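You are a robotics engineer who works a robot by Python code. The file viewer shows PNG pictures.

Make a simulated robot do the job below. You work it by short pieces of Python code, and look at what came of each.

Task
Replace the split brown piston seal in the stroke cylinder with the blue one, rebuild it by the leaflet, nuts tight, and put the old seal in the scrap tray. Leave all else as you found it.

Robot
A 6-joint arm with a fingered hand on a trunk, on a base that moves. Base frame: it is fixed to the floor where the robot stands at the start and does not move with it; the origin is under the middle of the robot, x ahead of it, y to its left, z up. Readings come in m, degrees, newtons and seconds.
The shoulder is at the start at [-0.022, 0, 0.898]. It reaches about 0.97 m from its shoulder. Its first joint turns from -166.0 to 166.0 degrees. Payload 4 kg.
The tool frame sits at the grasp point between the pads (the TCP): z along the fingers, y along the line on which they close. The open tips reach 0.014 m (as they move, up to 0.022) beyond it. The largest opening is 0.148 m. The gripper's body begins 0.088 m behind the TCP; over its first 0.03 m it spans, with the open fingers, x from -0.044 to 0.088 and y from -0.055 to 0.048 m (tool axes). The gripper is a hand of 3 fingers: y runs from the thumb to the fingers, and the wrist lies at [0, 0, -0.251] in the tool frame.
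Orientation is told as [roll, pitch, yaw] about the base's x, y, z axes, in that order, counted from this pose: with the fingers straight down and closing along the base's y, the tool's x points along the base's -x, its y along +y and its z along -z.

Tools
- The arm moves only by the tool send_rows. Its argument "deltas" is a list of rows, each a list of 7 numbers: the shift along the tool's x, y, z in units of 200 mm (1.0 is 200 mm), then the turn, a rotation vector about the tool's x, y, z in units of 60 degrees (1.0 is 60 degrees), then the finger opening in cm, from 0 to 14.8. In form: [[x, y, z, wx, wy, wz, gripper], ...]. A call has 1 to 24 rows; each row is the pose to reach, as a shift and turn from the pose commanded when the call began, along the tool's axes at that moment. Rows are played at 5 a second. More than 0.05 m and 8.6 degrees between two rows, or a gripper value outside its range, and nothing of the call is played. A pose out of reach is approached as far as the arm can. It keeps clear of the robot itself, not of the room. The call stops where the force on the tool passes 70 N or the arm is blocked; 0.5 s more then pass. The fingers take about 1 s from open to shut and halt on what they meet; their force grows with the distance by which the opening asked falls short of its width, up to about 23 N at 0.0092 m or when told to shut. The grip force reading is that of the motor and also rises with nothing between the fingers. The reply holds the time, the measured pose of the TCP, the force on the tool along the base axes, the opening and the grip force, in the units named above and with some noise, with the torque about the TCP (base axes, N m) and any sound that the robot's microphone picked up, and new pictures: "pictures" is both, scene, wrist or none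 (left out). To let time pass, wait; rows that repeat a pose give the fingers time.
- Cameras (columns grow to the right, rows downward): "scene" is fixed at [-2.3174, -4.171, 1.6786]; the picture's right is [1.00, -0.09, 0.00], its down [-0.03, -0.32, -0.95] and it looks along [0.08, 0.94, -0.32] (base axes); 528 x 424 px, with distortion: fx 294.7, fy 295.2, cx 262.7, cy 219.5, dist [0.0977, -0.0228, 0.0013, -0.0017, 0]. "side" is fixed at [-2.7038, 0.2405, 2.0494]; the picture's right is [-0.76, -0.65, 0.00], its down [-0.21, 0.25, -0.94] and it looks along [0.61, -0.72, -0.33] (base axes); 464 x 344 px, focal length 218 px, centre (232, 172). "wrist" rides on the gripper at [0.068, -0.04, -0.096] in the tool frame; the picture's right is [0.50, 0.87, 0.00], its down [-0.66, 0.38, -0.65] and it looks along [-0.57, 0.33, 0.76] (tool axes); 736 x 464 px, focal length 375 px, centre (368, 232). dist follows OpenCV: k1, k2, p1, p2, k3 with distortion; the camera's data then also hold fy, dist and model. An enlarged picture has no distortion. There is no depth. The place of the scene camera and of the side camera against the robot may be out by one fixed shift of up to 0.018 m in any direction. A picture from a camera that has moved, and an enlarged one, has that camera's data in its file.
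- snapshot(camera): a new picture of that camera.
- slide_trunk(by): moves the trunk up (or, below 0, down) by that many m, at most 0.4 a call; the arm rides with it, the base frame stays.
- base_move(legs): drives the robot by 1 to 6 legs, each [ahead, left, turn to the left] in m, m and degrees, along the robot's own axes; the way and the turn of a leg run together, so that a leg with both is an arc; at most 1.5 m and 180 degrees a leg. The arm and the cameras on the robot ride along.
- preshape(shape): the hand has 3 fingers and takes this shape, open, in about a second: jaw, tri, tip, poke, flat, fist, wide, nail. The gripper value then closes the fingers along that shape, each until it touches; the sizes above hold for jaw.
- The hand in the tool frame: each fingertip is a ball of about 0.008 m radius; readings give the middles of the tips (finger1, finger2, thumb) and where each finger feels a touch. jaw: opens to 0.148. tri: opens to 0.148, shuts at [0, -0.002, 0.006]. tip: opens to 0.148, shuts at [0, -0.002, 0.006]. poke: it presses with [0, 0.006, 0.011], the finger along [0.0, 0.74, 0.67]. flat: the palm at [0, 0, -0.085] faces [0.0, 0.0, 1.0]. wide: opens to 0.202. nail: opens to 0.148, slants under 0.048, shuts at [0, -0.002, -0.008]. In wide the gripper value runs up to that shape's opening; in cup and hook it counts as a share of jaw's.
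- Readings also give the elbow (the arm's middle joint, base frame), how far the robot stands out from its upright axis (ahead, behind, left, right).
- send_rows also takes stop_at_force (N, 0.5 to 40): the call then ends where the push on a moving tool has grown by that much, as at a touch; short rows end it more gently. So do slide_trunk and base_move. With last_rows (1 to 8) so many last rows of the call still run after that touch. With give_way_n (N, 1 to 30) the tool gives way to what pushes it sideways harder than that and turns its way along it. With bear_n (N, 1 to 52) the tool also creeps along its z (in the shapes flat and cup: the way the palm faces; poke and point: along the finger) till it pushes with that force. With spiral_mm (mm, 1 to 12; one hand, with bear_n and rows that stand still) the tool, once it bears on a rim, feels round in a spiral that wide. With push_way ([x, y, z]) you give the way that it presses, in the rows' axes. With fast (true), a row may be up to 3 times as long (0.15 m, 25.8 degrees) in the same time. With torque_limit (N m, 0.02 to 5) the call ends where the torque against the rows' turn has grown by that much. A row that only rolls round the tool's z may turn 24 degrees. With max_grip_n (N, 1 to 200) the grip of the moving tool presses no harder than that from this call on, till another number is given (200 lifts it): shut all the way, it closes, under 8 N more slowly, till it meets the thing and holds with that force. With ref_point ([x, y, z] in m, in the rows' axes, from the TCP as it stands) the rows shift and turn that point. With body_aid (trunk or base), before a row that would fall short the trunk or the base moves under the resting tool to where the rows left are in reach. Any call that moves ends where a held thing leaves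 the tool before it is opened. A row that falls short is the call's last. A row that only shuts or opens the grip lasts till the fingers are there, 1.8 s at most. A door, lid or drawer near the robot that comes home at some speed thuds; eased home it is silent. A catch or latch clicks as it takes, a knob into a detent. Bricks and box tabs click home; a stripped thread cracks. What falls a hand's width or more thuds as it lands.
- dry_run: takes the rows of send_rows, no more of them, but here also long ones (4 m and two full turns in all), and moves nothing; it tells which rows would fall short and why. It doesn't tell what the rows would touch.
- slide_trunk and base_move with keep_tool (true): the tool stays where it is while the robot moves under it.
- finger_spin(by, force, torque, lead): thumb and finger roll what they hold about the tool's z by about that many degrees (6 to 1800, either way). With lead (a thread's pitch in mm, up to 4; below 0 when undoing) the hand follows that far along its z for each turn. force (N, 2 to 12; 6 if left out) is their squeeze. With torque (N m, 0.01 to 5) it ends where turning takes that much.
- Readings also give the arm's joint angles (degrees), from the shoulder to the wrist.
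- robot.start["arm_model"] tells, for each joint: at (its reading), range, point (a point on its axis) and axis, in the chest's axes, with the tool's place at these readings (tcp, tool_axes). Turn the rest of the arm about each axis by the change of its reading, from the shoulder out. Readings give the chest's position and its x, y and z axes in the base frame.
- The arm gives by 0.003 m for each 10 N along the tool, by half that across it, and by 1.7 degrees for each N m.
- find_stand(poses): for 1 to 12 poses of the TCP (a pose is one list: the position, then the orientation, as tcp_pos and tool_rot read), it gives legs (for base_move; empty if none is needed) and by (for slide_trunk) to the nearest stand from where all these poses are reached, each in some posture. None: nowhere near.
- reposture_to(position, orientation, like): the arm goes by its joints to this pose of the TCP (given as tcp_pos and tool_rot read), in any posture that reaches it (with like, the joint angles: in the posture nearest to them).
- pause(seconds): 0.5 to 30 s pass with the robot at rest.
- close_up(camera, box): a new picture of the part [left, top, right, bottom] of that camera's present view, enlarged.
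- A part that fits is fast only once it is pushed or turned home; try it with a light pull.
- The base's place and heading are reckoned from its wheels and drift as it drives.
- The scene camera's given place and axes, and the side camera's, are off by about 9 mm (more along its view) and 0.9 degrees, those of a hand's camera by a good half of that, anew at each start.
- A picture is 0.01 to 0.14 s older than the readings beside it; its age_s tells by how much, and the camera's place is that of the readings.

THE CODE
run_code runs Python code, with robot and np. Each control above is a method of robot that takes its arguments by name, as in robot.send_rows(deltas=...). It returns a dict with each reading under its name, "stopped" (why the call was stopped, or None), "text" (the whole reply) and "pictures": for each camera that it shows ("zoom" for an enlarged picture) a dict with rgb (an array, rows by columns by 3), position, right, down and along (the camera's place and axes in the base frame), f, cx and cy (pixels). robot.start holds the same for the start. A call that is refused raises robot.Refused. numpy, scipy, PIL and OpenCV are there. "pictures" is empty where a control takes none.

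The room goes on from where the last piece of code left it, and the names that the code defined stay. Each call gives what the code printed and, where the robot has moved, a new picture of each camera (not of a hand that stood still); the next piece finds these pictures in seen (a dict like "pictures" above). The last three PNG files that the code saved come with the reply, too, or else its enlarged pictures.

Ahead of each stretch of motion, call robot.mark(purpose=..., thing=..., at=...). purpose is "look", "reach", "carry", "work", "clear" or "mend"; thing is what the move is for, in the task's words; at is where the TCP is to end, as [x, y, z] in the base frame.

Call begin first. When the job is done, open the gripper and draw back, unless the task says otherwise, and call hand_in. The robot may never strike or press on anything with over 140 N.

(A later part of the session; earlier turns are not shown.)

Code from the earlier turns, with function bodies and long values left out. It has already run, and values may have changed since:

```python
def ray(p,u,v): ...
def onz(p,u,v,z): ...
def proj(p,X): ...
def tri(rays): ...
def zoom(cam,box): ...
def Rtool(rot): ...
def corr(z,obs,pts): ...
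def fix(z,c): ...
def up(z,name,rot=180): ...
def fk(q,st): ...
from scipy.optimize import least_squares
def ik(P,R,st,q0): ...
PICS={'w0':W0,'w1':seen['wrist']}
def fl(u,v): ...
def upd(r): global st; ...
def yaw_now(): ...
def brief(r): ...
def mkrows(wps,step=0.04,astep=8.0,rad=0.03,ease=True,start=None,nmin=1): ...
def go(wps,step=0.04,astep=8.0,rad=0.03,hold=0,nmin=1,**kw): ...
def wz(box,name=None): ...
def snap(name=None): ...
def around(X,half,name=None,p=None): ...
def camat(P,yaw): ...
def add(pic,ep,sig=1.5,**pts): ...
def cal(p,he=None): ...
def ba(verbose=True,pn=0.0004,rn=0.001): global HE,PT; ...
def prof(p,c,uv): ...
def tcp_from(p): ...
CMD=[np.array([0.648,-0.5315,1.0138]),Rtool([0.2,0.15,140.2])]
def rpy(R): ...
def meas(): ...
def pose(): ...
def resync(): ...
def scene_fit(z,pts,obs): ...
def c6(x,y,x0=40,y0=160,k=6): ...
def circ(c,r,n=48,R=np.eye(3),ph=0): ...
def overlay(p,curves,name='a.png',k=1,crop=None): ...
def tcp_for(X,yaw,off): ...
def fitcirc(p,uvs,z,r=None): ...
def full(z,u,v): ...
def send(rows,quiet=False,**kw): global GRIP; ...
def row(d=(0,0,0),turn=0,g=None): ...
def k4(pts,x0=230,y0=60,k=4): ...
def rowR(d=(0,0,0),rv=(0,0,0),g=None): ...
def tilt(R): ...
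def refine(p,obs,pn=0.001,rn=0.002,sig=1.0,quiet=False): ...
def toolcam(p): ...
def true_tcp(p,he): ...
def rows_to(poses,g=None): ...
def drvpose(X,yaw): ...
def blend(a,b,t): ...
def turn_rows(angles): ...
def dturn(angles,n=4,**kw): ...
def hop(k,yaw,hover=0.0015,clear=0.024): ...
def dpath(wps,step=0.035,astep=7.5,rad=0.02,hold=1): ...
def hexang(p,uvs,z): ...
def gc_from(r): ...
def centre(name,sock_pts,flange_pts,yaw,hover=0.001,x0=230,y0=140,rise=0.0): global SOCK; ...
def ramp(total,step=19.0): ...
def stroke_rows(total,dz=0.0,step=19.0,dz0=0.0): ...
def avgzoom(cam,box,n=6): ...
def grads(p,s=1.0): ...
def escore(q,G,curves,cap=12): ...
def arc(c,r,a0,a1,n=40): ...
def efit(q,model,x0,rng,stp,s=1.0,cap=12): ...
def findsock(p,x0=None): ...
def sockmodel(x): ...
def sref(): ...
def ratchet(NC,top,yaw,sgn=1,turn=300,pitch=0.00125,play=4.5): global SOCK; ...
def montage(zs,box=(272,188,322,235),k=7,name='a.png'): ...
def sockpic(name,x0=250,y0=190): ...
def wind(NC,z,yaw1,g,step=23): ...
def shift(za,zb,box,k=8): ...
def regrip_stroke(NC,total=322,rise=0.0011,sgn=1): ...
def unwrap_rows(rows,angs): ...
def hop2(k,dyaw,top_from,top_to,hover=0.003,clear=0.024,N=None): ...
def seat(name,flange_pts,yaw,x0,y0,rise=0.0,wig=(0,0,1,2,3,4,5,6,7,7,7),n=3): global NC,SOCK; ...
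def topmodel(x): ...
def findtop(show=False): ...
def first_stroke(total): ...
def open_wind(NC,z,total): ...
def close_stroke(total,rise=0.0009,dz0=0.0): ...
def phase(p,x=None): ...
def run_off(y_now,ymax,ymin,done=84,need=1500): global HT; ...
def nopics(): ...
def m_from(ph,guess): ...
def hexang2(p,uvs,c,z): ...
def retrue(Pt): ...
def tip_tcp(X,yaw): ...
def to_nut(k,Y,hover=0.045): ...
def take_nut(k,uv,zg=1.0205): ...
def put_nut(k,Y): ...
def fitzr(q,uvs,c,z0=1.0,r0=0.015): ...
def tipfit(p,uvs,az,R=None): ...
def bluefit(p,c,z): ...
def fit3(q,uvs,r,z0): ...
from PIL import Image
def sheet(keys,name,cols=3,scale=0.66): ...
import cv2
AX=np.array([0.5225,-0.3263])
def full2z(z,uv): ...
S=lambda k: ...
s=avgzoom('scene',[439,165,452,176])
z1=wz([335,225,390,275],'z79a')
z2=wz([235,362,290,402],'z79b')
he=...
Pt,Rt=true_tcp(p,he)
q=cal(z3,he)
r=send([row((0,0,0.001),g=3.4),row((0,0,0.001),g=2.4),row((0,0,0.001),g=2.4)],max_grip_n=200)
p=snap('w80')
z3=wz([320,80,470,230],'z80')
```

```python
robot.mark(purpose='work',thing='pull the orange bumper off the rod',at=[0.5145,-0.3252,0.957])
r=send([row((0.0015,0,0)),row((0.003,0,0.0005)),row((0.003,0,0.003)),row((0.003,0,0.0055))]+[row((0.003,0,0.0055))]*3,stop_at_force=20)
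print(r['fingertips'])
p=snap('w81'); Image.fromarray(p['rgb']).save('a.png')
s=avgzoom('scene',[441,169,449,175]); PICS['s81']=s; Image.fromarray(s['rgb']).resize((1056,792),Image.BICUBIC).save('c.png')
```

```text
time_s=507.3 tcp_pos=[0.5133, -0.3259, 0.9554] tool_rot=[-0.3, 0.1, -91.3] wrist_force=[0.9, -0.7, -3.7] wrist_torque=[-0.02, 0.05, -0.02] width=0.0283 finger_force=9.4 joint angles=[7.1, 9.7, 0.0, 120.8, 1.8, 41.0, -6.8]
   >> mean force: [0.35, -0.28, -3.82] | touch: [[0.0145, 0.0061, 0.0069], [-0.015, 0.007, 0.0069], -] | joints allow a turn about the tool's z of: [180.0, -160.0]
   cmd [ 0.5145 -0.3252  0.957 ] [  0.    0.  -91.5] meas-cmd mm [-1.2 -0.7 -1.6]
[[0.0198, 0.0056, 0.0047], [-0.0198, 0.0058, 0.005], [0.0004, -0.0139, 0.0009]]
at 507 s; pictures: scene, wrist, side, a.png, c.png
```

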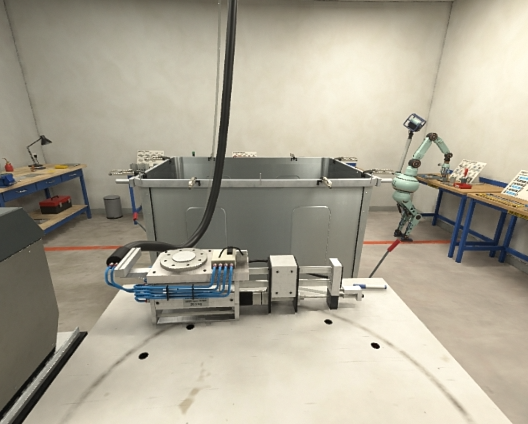

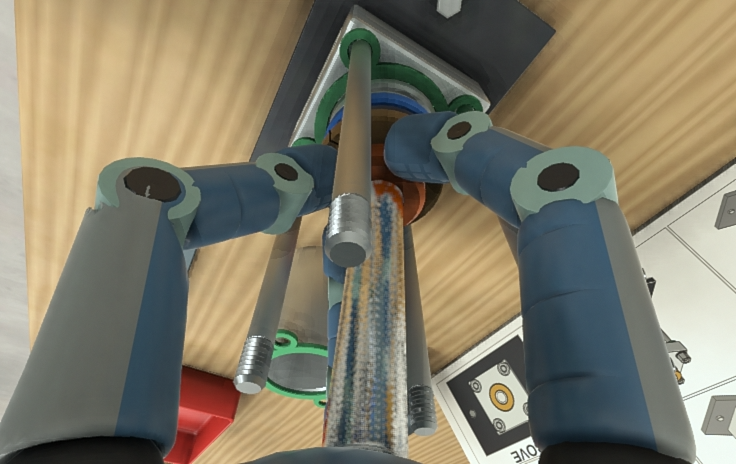

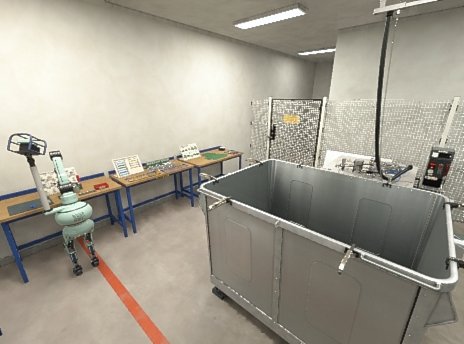

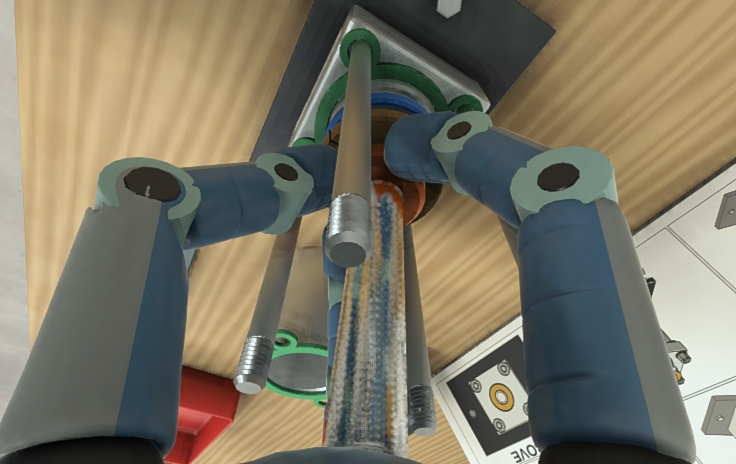

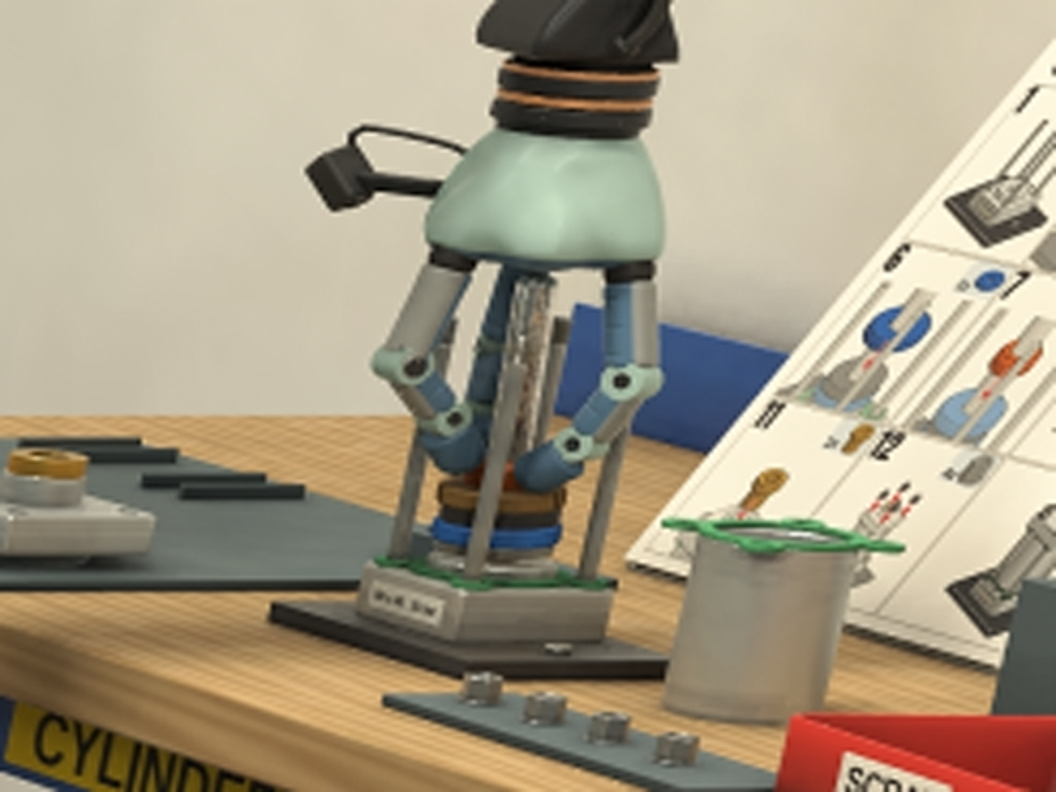

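```python
robot.mark(purpose='work',thing='push the piston rod home in the base',at=[0.5145,-0.3252,0.944])
r=send([row((0,0,-d)) for d in (0.002,0.004,0.006,0.008,0.010,0.012,0.014,0.016,0.018)],stop_at_force=22)
print(r['text'])
p=snap('w82'); Image.fromarray(p['rgb']).save('a.png')
s=avgzoom('scene',[441,169,449,175]); PICS['s82']=s; Image.fromarray(s['rgb']).resize((1056,792),Image.BICUBIC).save('c.png')
```

```text
time_s=507.9 tcp_pos=[0.5127, -0.327, 0.9535] tool_rot=[-0.4, 0.1, -91.3] wrist_force=[0.1, -0.4, -4.1] wrist_torque=[0.01, -0.02, 0.02] width=0.0279 finger_force=10.8 joint angles=[7.1, 9.8, 0.0, 120.8, 1.8, 40.9, -6.8]
   >> touch: [[0.0155, 0.0067, 0.008], [-0.0146, 0.0058, 0.0068], -] | joints allow a turn about the tool's z of: [180.0, -160.0] | stopped in row 1: the held thing left the tool; the commanded pose is now the measured one
   STOPPED stopped in row 1: the held thing left the tool; the commanded pose is now the measured one
   cmd [ 0.5145 -0.3252  0.9535] [  0.    0.  -91.5] meas-cmd mm [-1.8 -1.8 -0. ]
time_s: 507.9
tcp_pos: [0.5127, -0.327, 0.9535]
tool_rot: [-0.4, 0.1, -91.3]
wrist_force: [0.1, -0.4, -4.1]
wrist_torque: [0.01, -0.02, 0.02]
width: 0.0279
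finger_force: 10.8
shape: tip
fingertips: [[0.0198, 0.0056, 0.0047], [-0.0198, 0.0058, 0.005], [0.0001, -0.0126, 0.0013]]
touch: [[0.0155, 0.0067, 0.008], [-0.0146, 0.0058, 0.0068], -]
joint angles: [7.1, 9.8, 0.0, 120.8, 1.8, 40.9, -6.8]
elbow: [0.2638, -0.2924, 1.4402]
joints allow a turn about the tool's z of: [180.0, -160.0]
trunk travel left (down, up): [-0.251, 0.066]
robot x, y, heading: [0.1382, -0.2801, 0.3]
stands out: [0.428, 0.292, 0.365, 0.26]
chest position: [0.0777, -0.2806, 1.1041]
chest axes: [[0.9882, 0.0029, -0.1535], [-0.0029, 1.0, 0.0], [0.1535, 0.0004, 0.9882]]
stopped in row 1: the held thing left the tool; the commanded pose is now the measured one
at 508 s; pictures: scene, wrist, side, a.png, c.png
```

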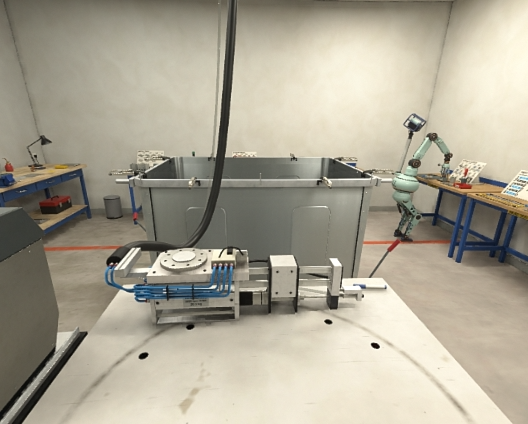

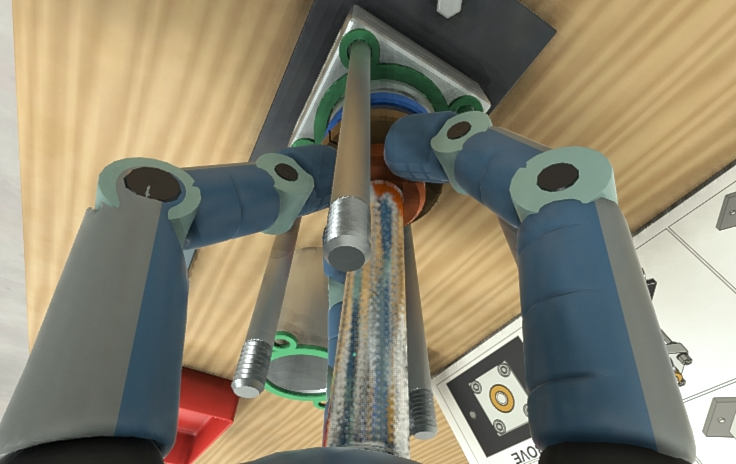

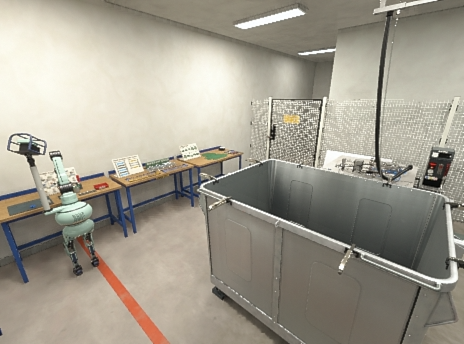

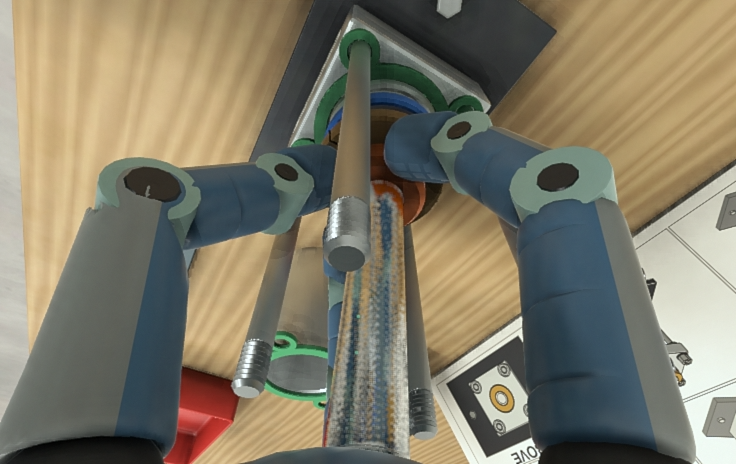

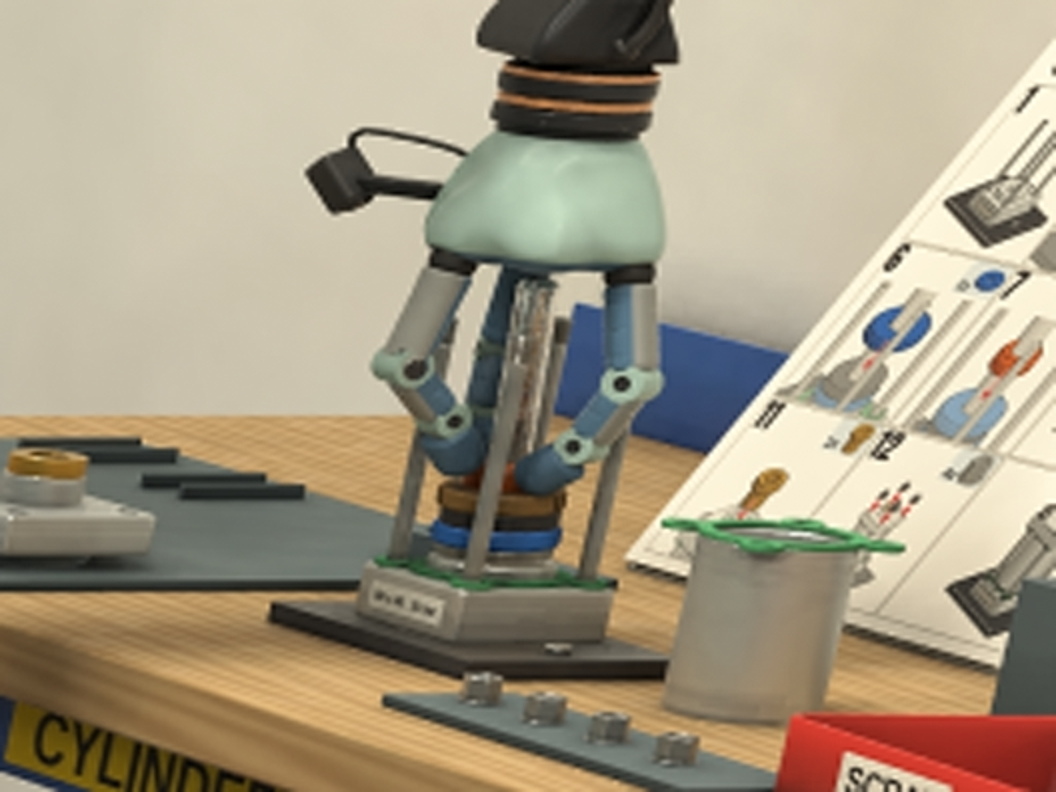

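```python
r=send([row((0,0,-d)) for d in (0.002,0.004,0.006,0.008,0.010,0.012,0.014,0.016)],stop_at_force=22)
print(r['text'])
p=snap('w82'); Image.fromarray(p['rgb']).save('a.png')
s=avgzoom('scene',[441,169,449,175]); PICS['s82']=s; Image.fromarray(s['rgb']).resize((1056,792),Image.BICUBIC).save('c.png')
```

```text
time_s=508.7 tcp_pos=[0.5131, -0.3265, 0.9535] tool_rot=[-0.4, 0.1, -91.3] wrist_force=[0.5, -1.0, -3.2] wrist_torque=[-0.05, 0.0, 0.0] width=0.0279 finger_force=10.4 joint angles=[7.1, 10.0, 0.0, 120.8, 1.8, 40.7, -6.8]
   >> touch: [[0.0149, 0.0056, 0.0068], [-0.0151, 0.006, 0.0067], -] | joints allow a turn about the tool's z of: [180.0, -160.0] | stopped in row 2: the held thing left the tool; the commanded pose is now the measured one
   STOPPED stopped in row 2: the held thing left the tool; the commanded pose is now the measured one
   cmd [ 0.5145 -0.3252  0.9535] [  0.    0.  -91.5] meas-cmd mm [-1.4 -1.3 -0. ]
time_s: 508.7
tcp_pos: [0.5131, -0.3265, 0.9535]
tool_rot: [-0.4, 0.1, -91.3]
wrist_force: [0.5, -1.0, -3.2]
wrist_torque: [-0.05, 0.0, 0.0]
width: 0.0279
finger_force: 10.4
shape: tip
fingertips: [[0.0198, 0.0056, 0.0047], [-0.0198, 0.0058, 0.005], [0.0001, -0.0126, 0.0013]]
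touch: [[0.0149, 0.0056, 0.0068], [-0.0151, 0.006, 0.0067], -]
joint angles: [7.1, 10.0, 0.0, 120.8, 1.8, 40.7, -6.8]
elbow: [0.262, -0.2897, 1.4397]
joints allow a turn about the tool's z of: [180.0, -160.0]
trunk travel left (down, up): [-0.251, 0.066]
robot x, y, heading: [0.1382, -0.2801, 0.3]
stands out: [0.428, 0.292, 0.365, 0.26]
chest position: [0.0777, -0.2806, 1.1041]
chest axes: [[0.9882, 0.0029, -0.1535], [-0.0029, 1.0, 0.0], [0.1535, 0.0004, 0.9882]]
stopped in row 2: the held thing left the tool; the commanded pose is now the measured one
at 509 s; pictures: scene, wrist, side, a.png, c.png
```

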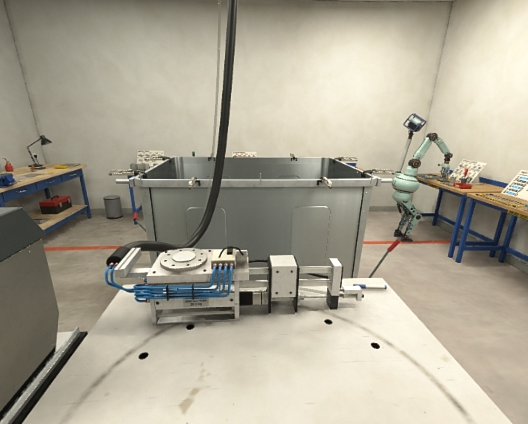

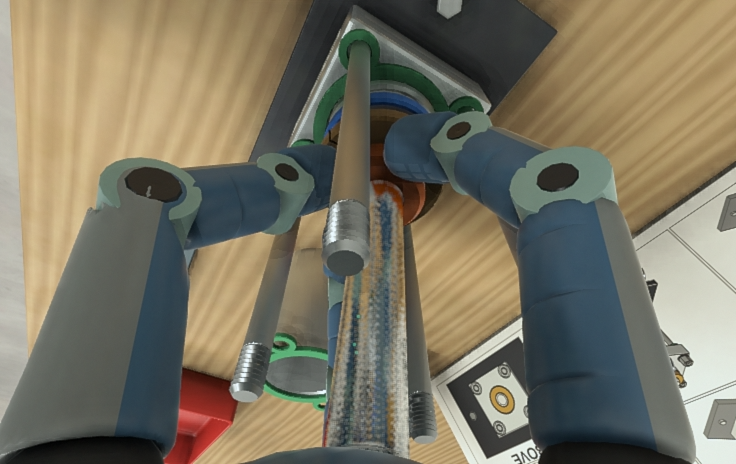

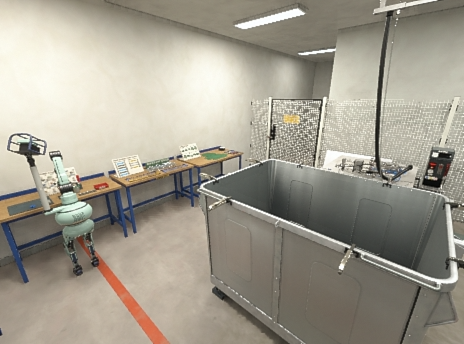

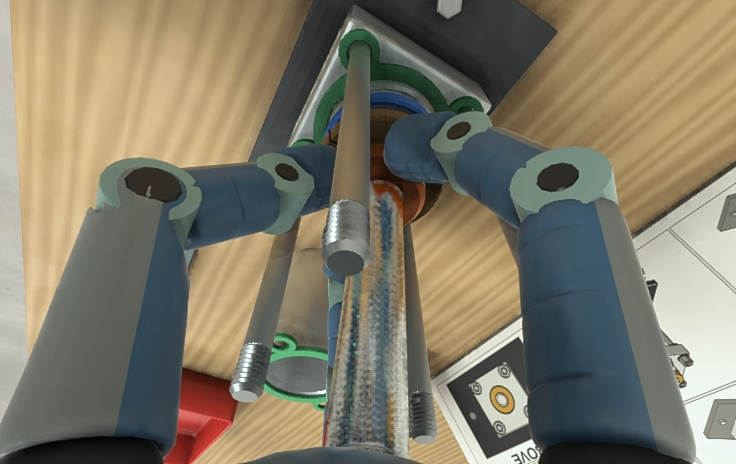

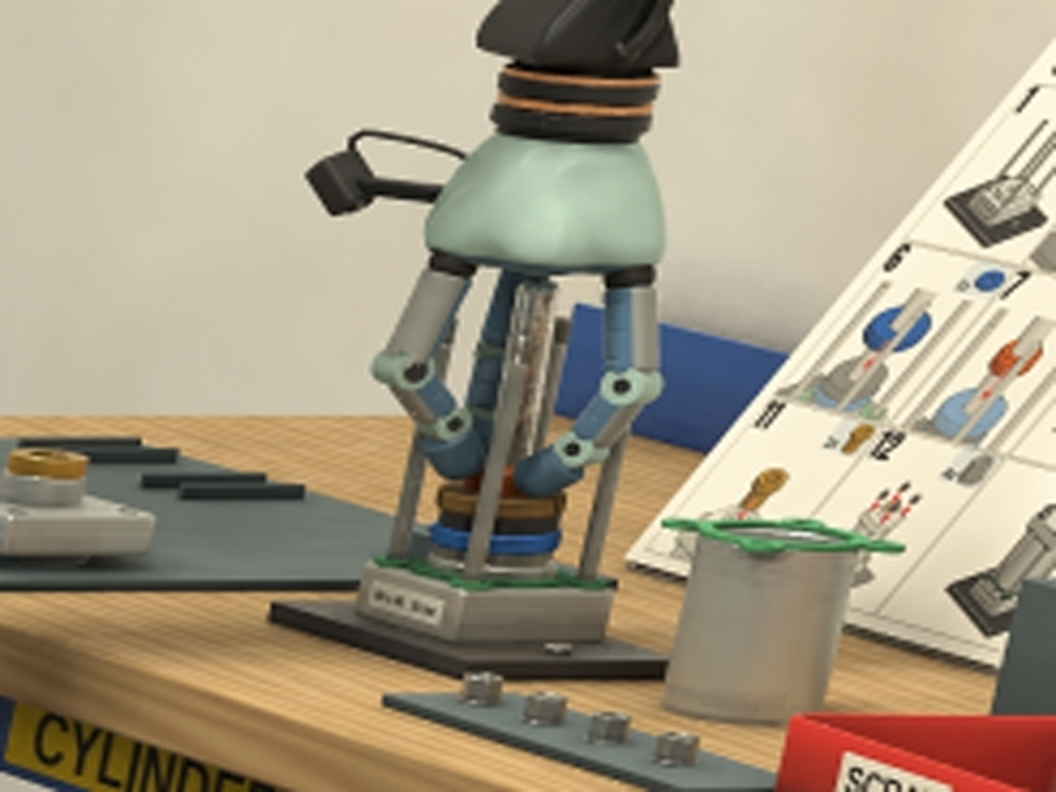

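```python
r=send([row((0,0,-0.002),g=3.0),row((0,0,-0.002),g=4.6)],quiet=True); print(r['stopped'],r['width'])
if r['stopped']: r=send([row(g=4.6)],quiet=True)
r=go([((0.5112,-0.3252,0.9515),-91.5,6.4)],quiet=True)
r=go([((0.5112,-0.3252,0.932),-91.5,6.4)],step=0.002,stop_at_force=20)
print(r['text'])
p=snap('w83'); Image.fromarray(p['rgb']).save('a.png')
s=avgzoom('scene',[441,169,449,175]); PICS['s83']=s; Image.fromarray(s['rgb']).resize((1056,792),Image.BICUBIC).save('c.png')
```

```text
None 0.0471
time_s=513.4 tcp_pos=[0.511, -0.3267, 0.9427] tool_rot=[0.0, 0.0, -91.4] wrist_force=[-0.4, -0.1, 4.3] wrist_torque=[-0.04, -0.09, -0.03] width=0.0637 finger_force=0.1 joint angles=[7.1, 10.8, 0.0, 122.0, 1.9, 38.5, -7.0]
   >> joints allow a turn about the tool's z of: [180.0, -160.0] | stopped in row 11: the force on the tool changed by as much as was asked; the commanded pose now lies on the row's line, as far along as the tool got
   STOPPED stopped in row 11: the force on the tool changed by as much as was asked; the commanded pose now lies on the row's line, as far along as the tool got
   cmd [ 0.5112 -0.3252  0.9427] [  0.    0.  -91.5] meas-cmd mm [-0.2 -1.5 -0. ]
time_s: 513.4
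tcp_pos: [0.511, -0.3267, 0.9427]
tool_rot: [0.0, 0.0, -91.4]
wrist_force: [-0.4, -0.1, 4.3]
wrist_torque: [-0.04, -0.09, -0.03]
width: 0.0637
finger_force: 0.1
shape: tip
fingertips: [[0.035, 0.0196, 0.006], [-0.0335, 0.0201, 0.0053], [0.0002, -0.0401, 0.007]]
joint angles: [7.1, 10.8, 0.0, 122.0, 1.9, 38.5, -7.0]
elbow: [0.2699, -0.2925, 1.4393]
joints allow a turn about the tool's z of: [180.0, -160.0]
trunk travel left (down, up): [-0.251, 0.066]
robot x, y, heading: [0.1382, -0.2801, 0.3]
stands out: [0.424, 0.292, 0.365, 0.26]
chest position: [0.0773, -0.2806, 1.104]
chest axes: [[0.9882, 0.0029, -0.1531], [-0.0029, 1.0, 0.0], [0.1531, 0.0005, 0.9882]]
stopped in row 11: the force on the tool changed by as much as was asked; the commanded pose now lies on the row's line, as far along as the tool got
at 513 s; pictures: scene, wrist, side, a.png, c.png
```

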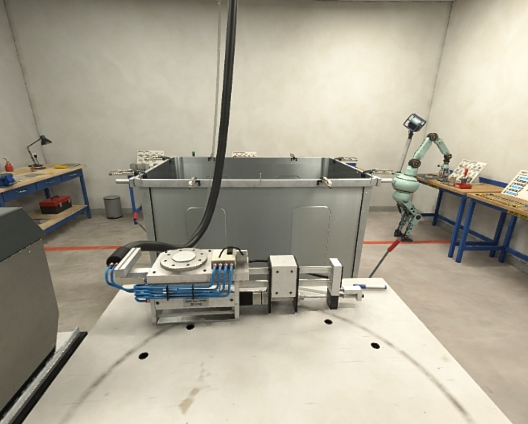

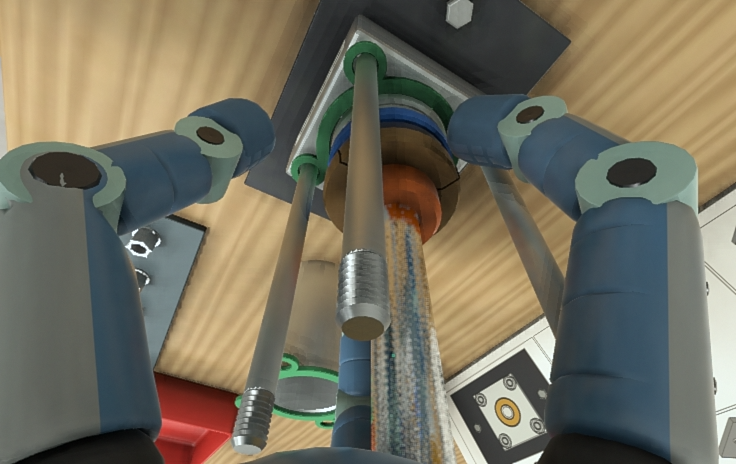

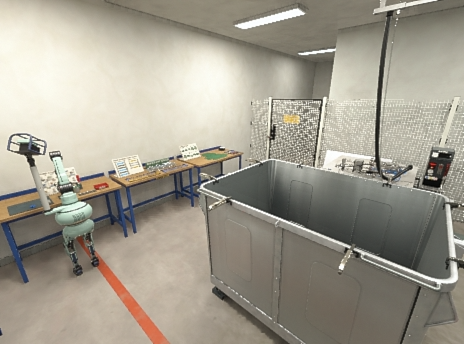

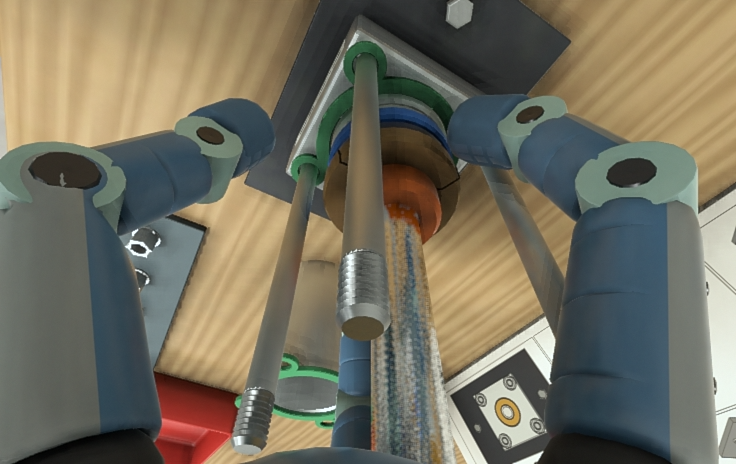

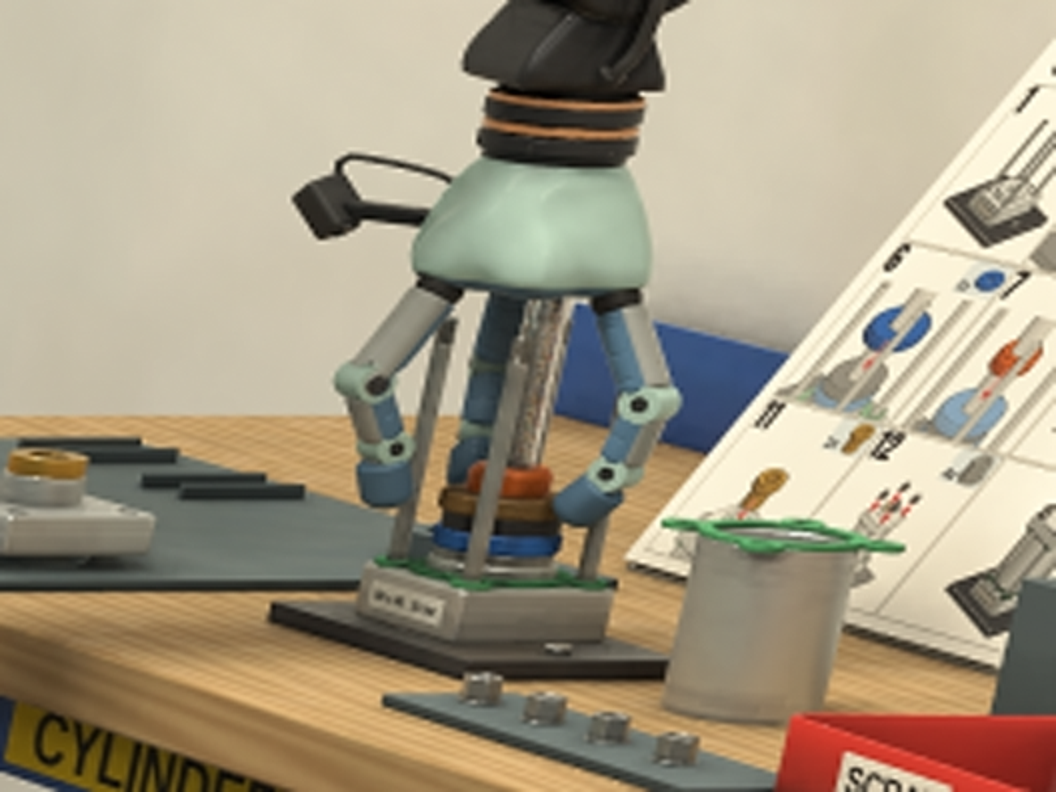

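```python
z3=wz([300,80,490,260],'z83'); Image.fromarray(z3['rgb']).resize((1104,696*z3['rgb'].shape[0]//464),Image.BICUBIC).save('a.png')
s=avgzoom('scene',[443,172,447,175],8); PICS['s83b']=s; Image.fromarray(s['rgb']).resize((1056,792),Image.BICUBIC).save('b.png')
t=cal(PICS['w83']); 
sd=robot.snapshot(camera='side')['pictures']['side']; u,v=proj(sd,np.r_[AX,0.95]); print(u,v)
s=avgzoom('side',[float(round(u-6)),float(round(v-5)),float(round(u+6)),float(round(v+4))],6); Image.fromarray(s['rgb']).resize((928,688),Image.BICUBIC).save('c.png')
```

```text
65.95411253865208 188.21331776976066
at 513 s; pictures: a.png, b.png, c.png
```

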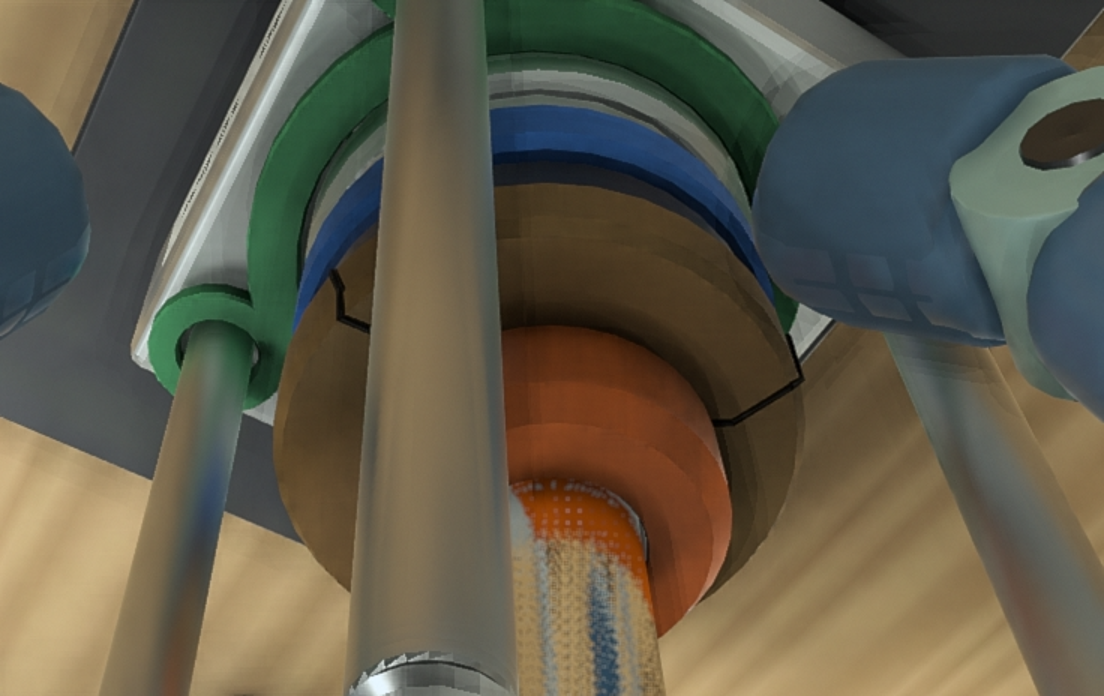

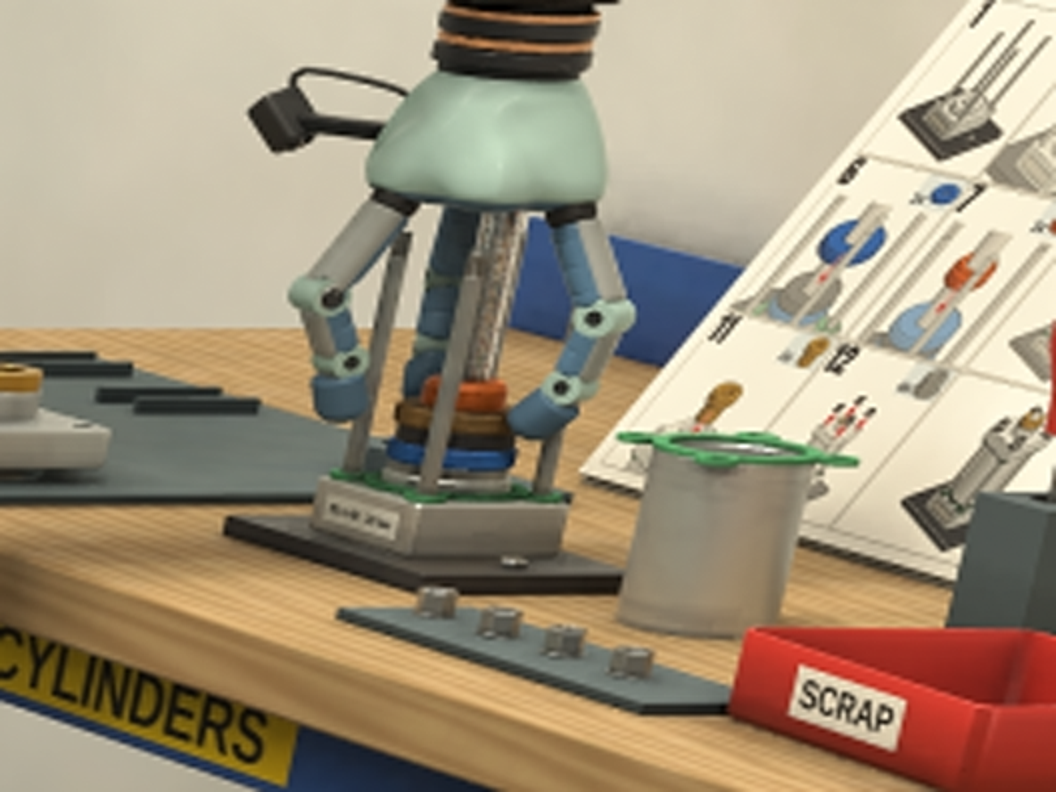

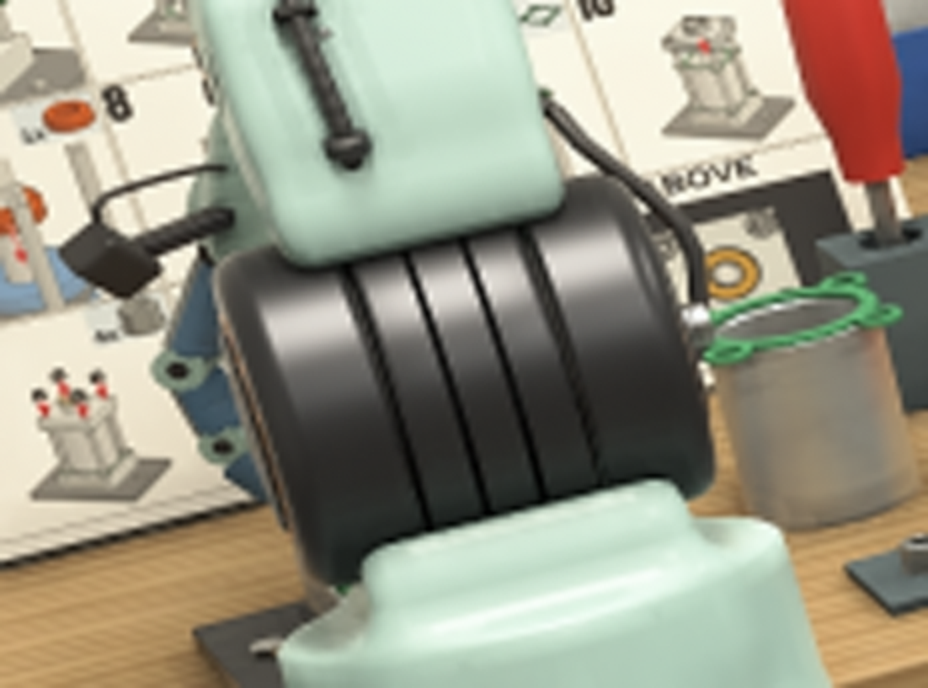

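```python
p=PICS['w83']; z=PICS['z83']; print(z['rgb'].shape)
t=toolcam(z)
def fitring(t,pts,c=None,r=None,z0=0.01):
    pts=np.array(pts,float)
    def f(x):
        cc=x[2:4] if c is None else c; rr=x[1] if r is None else r
        X=np.array([onz(t,*uv,x[0]) for uv in pts])[:,:2]
        return np.r_[np.linalg.norm(X-cc,axis=1)-rr,1e-6*x]
    o=least_squares(f,[z0,r or 0.02,0,0.012],x_scale=0.001); return o.x.round(4),np.abs(o.fun).max().round(4)
g=cv2.resize(z['rgb'],None,fx=2,fy=2,interpolation=cv2.INTER_CUBIC).astype(float)
g=(255*(np.clip(g,0,200)/200)**0.7).astype(np.uint8)
for x in range(0,g.shape[1],100): cv2.putText(g,str(x//2),(x,12),0,0.4,(255,255,0),1); g[:6,x]=255
for y in range(0,g.shape[0],100): cv2.putText(g,str(y//2),(0,y),0,0.4,(255,255,0),1); g[y,:6]=255
Image.fromarray(g).save('a.png')
he=refine(p,[(S('nFL'),(363,327)),(S('nFR'),(246,449))],pn=0.002,sig=1.0)
Pt,Rt=true_tcp(p,he); print(Pt,CMD[0], Rt.T@(np.r_[AX,0.937]-Pt))
```

```text
(464, 736, 3)
refine [-0.0006 -0.0004  0.0013 -0.0002  0.0003 -0.0006] [-0.4 -0.3  0.6  0.4]
[ 0.5102 -0.3258  0.9416] [ 0.5112 -0.3252  0.9427] [-0.0003  0.0123  0.0046]
at 513 s; pictures: a.png
```

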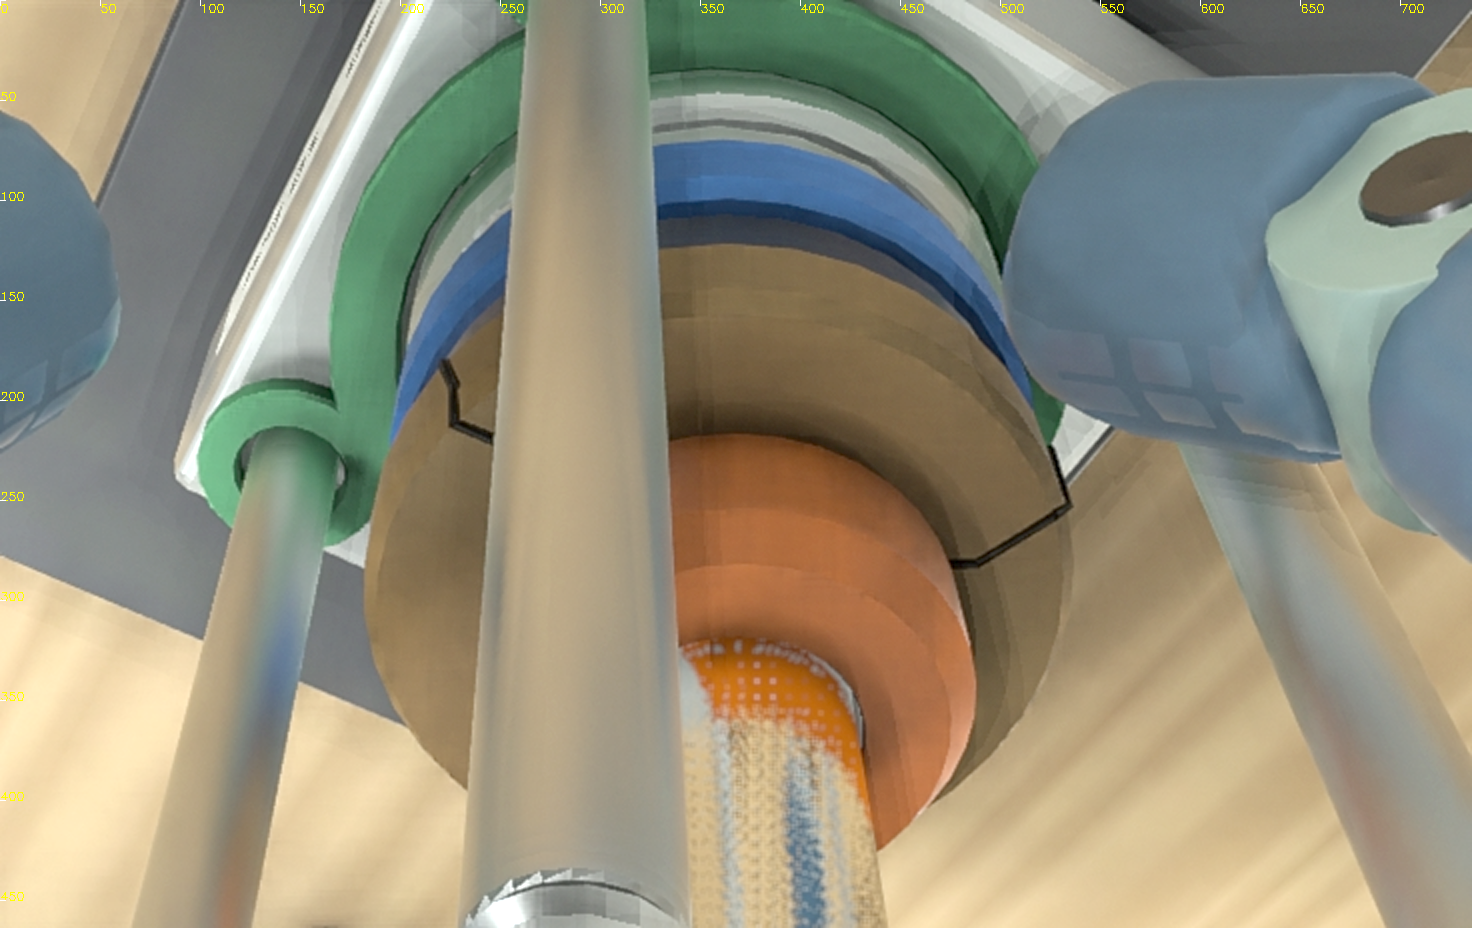

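```python
H=lambda L: np.array(L,float)/2
E={'seal_lo':H([(665,250),(740,244),(830,256),(920,298),(990,365),(440,365),(490,310)]),
'seal_ch':H([(665,296),(750,290),(850,308),(940,358),(365,590),(1075,560),(410,735),(465,790),(1020,725),(945,795)]),
'seal_top':H([(665,320),(750,315),(850,335),(960,400)]),
'b_lo':H([(675,440),(750,433),(830,450),(900,497),(945,555)]),
'b_ch':H([(680,515),(760,507),(850,530),(920,585),(975,690),(950,780),(885,845)]),
'b_top':H([(680,575),(760,564),(850,590),(915,650),(945,720)]),
'b_hole':H([(690,648),(750,638),(820,660),(860,715)]),
'blue_lo':H([(660,147),(730,140),(830,157),(920,210),(480,235),(425,315)]),
'blue_ch':H([(660,185),(740,175),(840,195),(930,250)])}
c0=np.array([-0.0003,0.0123])
for k,v in E.items():
    print(k,fitring(t,v,c=c0), 'r=24.5' if k[:4] in('seal','blue') else 'r=15.5',fitring(t,v,c=c0,r=0.0245 if k[:4] in('seal','blue') else 0.0155))
```

```text
seal_lo (array([0.0209, 0.0237, 0.    , 0.    ]), np.float64(0.0011)) r=24.5 (array([ 0.0189, -0.    ,  0.    ,  0.    ]), np.float64(0.0013))
seal_ch (array([0.0126, 0.0243, 0.    , 0.    ]), np.float64(0.0009)) r=24.5 (array([ 0.0126, -0.    ,  0.    ,  0.    ]), np.float64(0.0011))
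seal_top (array([0.0167, 0.0207, 0.    , 0.    ]), np.float64(0.0002)) r=24.5 (array([ 0.0086, -0.    ,  0.    ,  0.    ]), np.float64(0.0012))
b_lo (array([0.0114, 0.0152, 0.    , 0.    ]), np.float64(0.0003)) r=15.5 (array([ 0.0107, -0.    ,  0.    ,  0.    ]), np.float64(0.0004))
b_ch (array([0.0018, 0.0156, 0.    , 0.    ]), np.float64(0.0007)) r=15.5 (array([ 0.0018, -0.    ,  0.    ,  0.    ]), np.float64(0.0006))
b_top (array([-0.0002,  0.013 ,  0.    ,  0.    ]), np.float64(0.0004)) r=15.5 (array([-0.0046,  0.    ,  0.    ,  0.    ]), np.float64(0.0025))
b_hole (array([-0.0005,  0.0078,  0.    ,  0.    ]), np.float64(0.0)) r=15.5 (array([0.0249, 0.    , 0.    , 0.    ]), np.float64(0.0068))
blue_lo (array([0.035 , 0.0245, 0.    , 0.    ]), np.float64(0.0006)) r=24.5 (array([ 0.0348, -0.    ,  0.    ,  0.    ]), np.float64(0.0006))
blue_ch (array([0.0336, 0.0225, 0.    , 0.    ]), np.float64(0.0001)) r=24.5 (array([0.0285, 0.    , 0.    , 0.    ]), np.float64(0.0007))
at 513 s; pictures: none, as the robot has not moved
```

```python
robot.mark(purpose='reach',thing='orange bumper',at=[0.5112,-0.3252,0.9485])
r=send([row((0,0,0.003),g=6.4),row((0,0,0.006),g=5.4),row((0,0,0.006),g=4.5),row((0,0,0.006),g=4.5),row((0,0,0.006),g=4.5)],max_grip_n=6)
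print(r['fingertips'])
p=snap('w84'); z=wz([300,80,490,260],'z84'); Image.fromarray(z['rgb']).save('a.png')
t=toolcam(z)
overlay(t,[circ([-0.0003,0.0123,0.0126+0.005],0.0243),circ([-0.0003,0.0123,0.0018+0.005],0.0155),circ([-0.0003,0.0123,0.0107+0.005],0.0155)],'a.png',k=2)
```

```text
time_s=515.1 tcp_pos=[0.5098, -0.3259, 0.9461] tool_rot=[-0.1, 0.0, -91.4] wrist_force=[0.4, 0.3, 0.9] wrist_torque=[-0.01, -0.03, -0.01] width=0.0441 finger_force=0.0 joint angles=[7.1, 10.1, 0.0, 121.9, 1.9, 39.3, -6.9]
   >> mean force: [0.98, 0.14, 1.08] | touch: [[0.0228, 0.0171, 0.0134], [-0.0227, 0.0161, 0.0135], -] | joints allow a turn about the tool's z of: [180.0, -160.0]
   cmd [ 0.5112 -0.3252  0.9487] [  0.    0.  -91.5] meas-cmd mm [-1.4 -0.7 -2.6]
[[0.0275, 0.0145, 0.007], [-0.0279, 0.0145, 0.0059], [0.0009, -0.0301, 0.0061]]
at 515 s; pictures: scene, wrist, side, a.png
```

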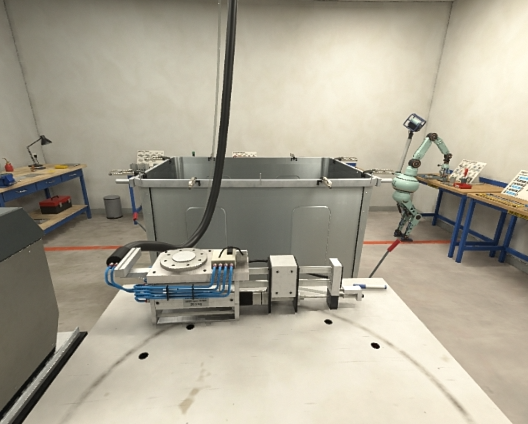

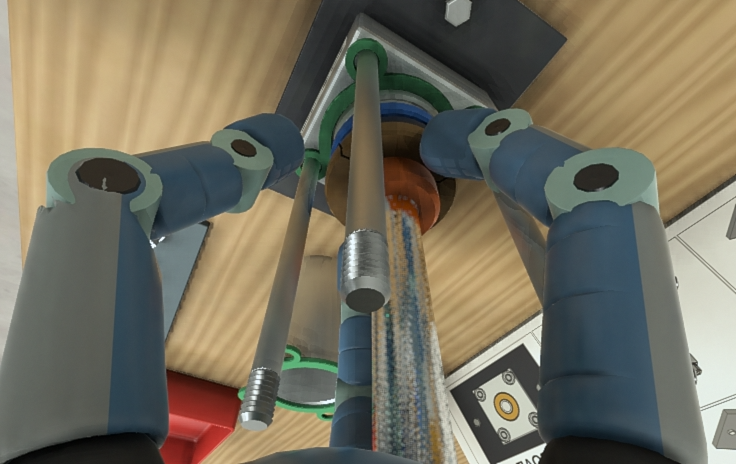

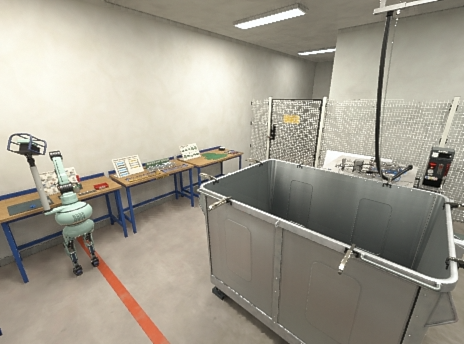

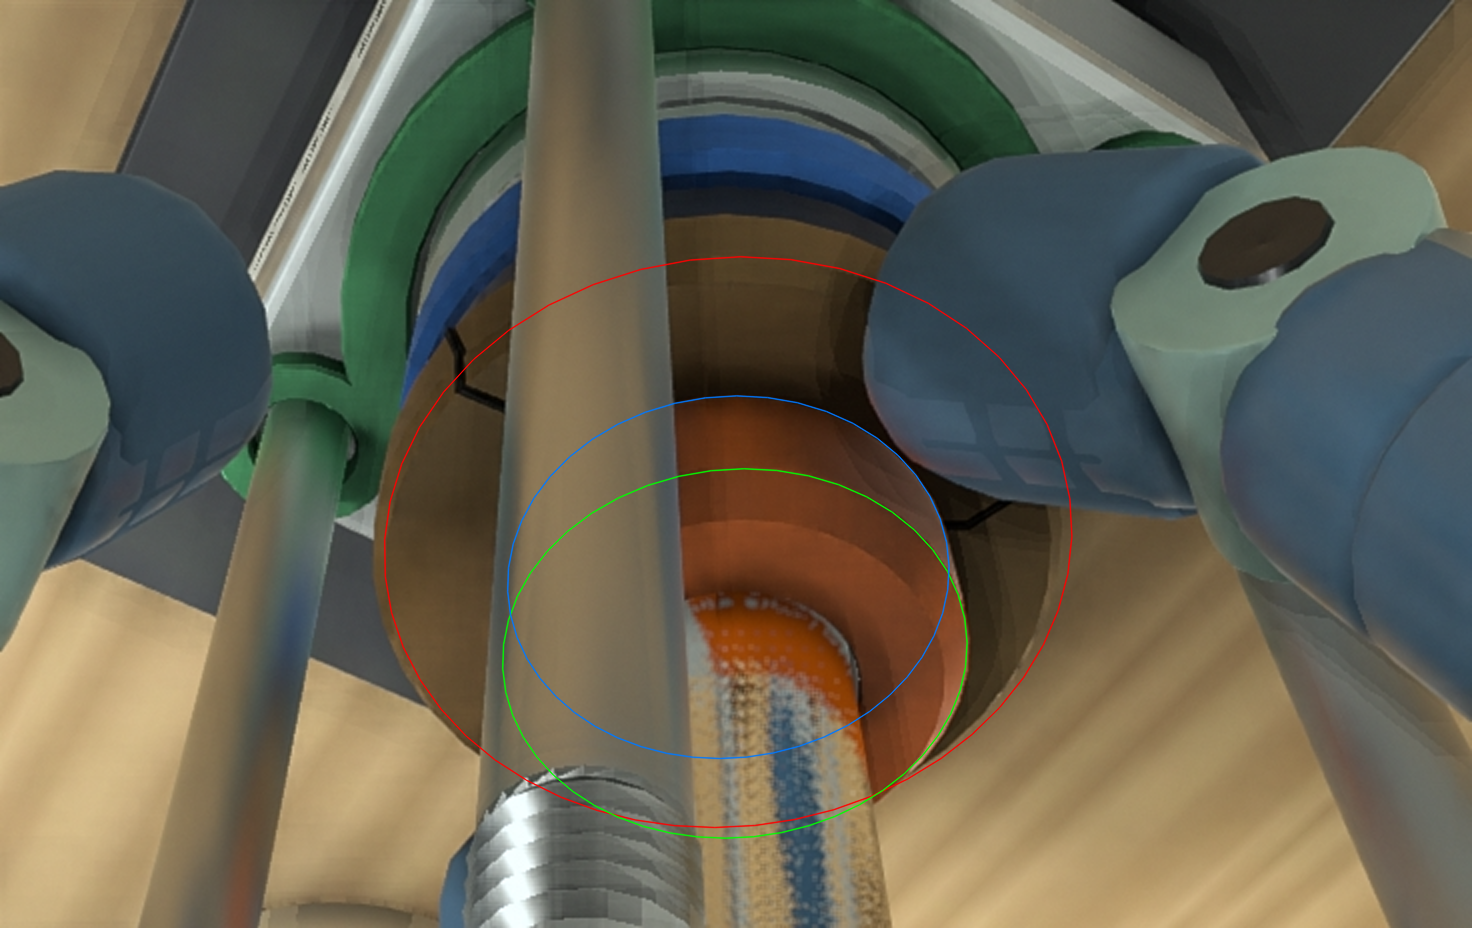

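```python
r=send([row((0,0,0.0012),g=4.1),row((0,0,0.0012),g=3.7),row((0.0003,0,0.0012),g=3.3),row((0.0003,0,0.0012),g=3.3),row((0.0003,0,0.0012),g=3.3)],max_grip_n=6)
print(r['fingertips'])
p=snap('w85'); z=wz([300,80,490,260],'z85'); 
t=toolcam(z)
overlay(t,[circ([-0.0003,0.0123,0.0126+0.006],0.0243),circ([-0.0003,0.0123,0.0018+0.006],0.0155),circ([-0.0003,0.0123,0.0107+0.006],0.0155)],'a.png',k=2)
```

```text
time_s=525.8 tcp_pos=[0.5095, -0.3268, 0.947] tool_rot=[0.0, 0.0, -91.4] wrist_force=[2.8, -0.2, -0.2] wrist_torque=[0.01, -0.04, 0.01] width=0.0408 finger_force=5.8 joint angles=[7.1, 10.2, 0.0, 121.8, 1.9, 39.3, -6.9]
   >> mean force: [3.03, 0.35, 0.05] | touch: [[0.024, 0.0171, 0.0153], [-0.0241, 0.0169, 0.0143], -] | joints allow a turn about the tool's z of: [180.0, -160.0]
   cmd [ 0.5115 -0.3252  0.9499] [  0.    0.  -91.5] meas-cmd mm [-2.  -1.6 -2.9]
[[0.0268, 0.0132, 0.0059], [-0.0269, 0.0139, 0.0058], [0.0001, -0.0218, 0.0048]]
at 526 s; pictures: scene, wrist, side, a.png
```

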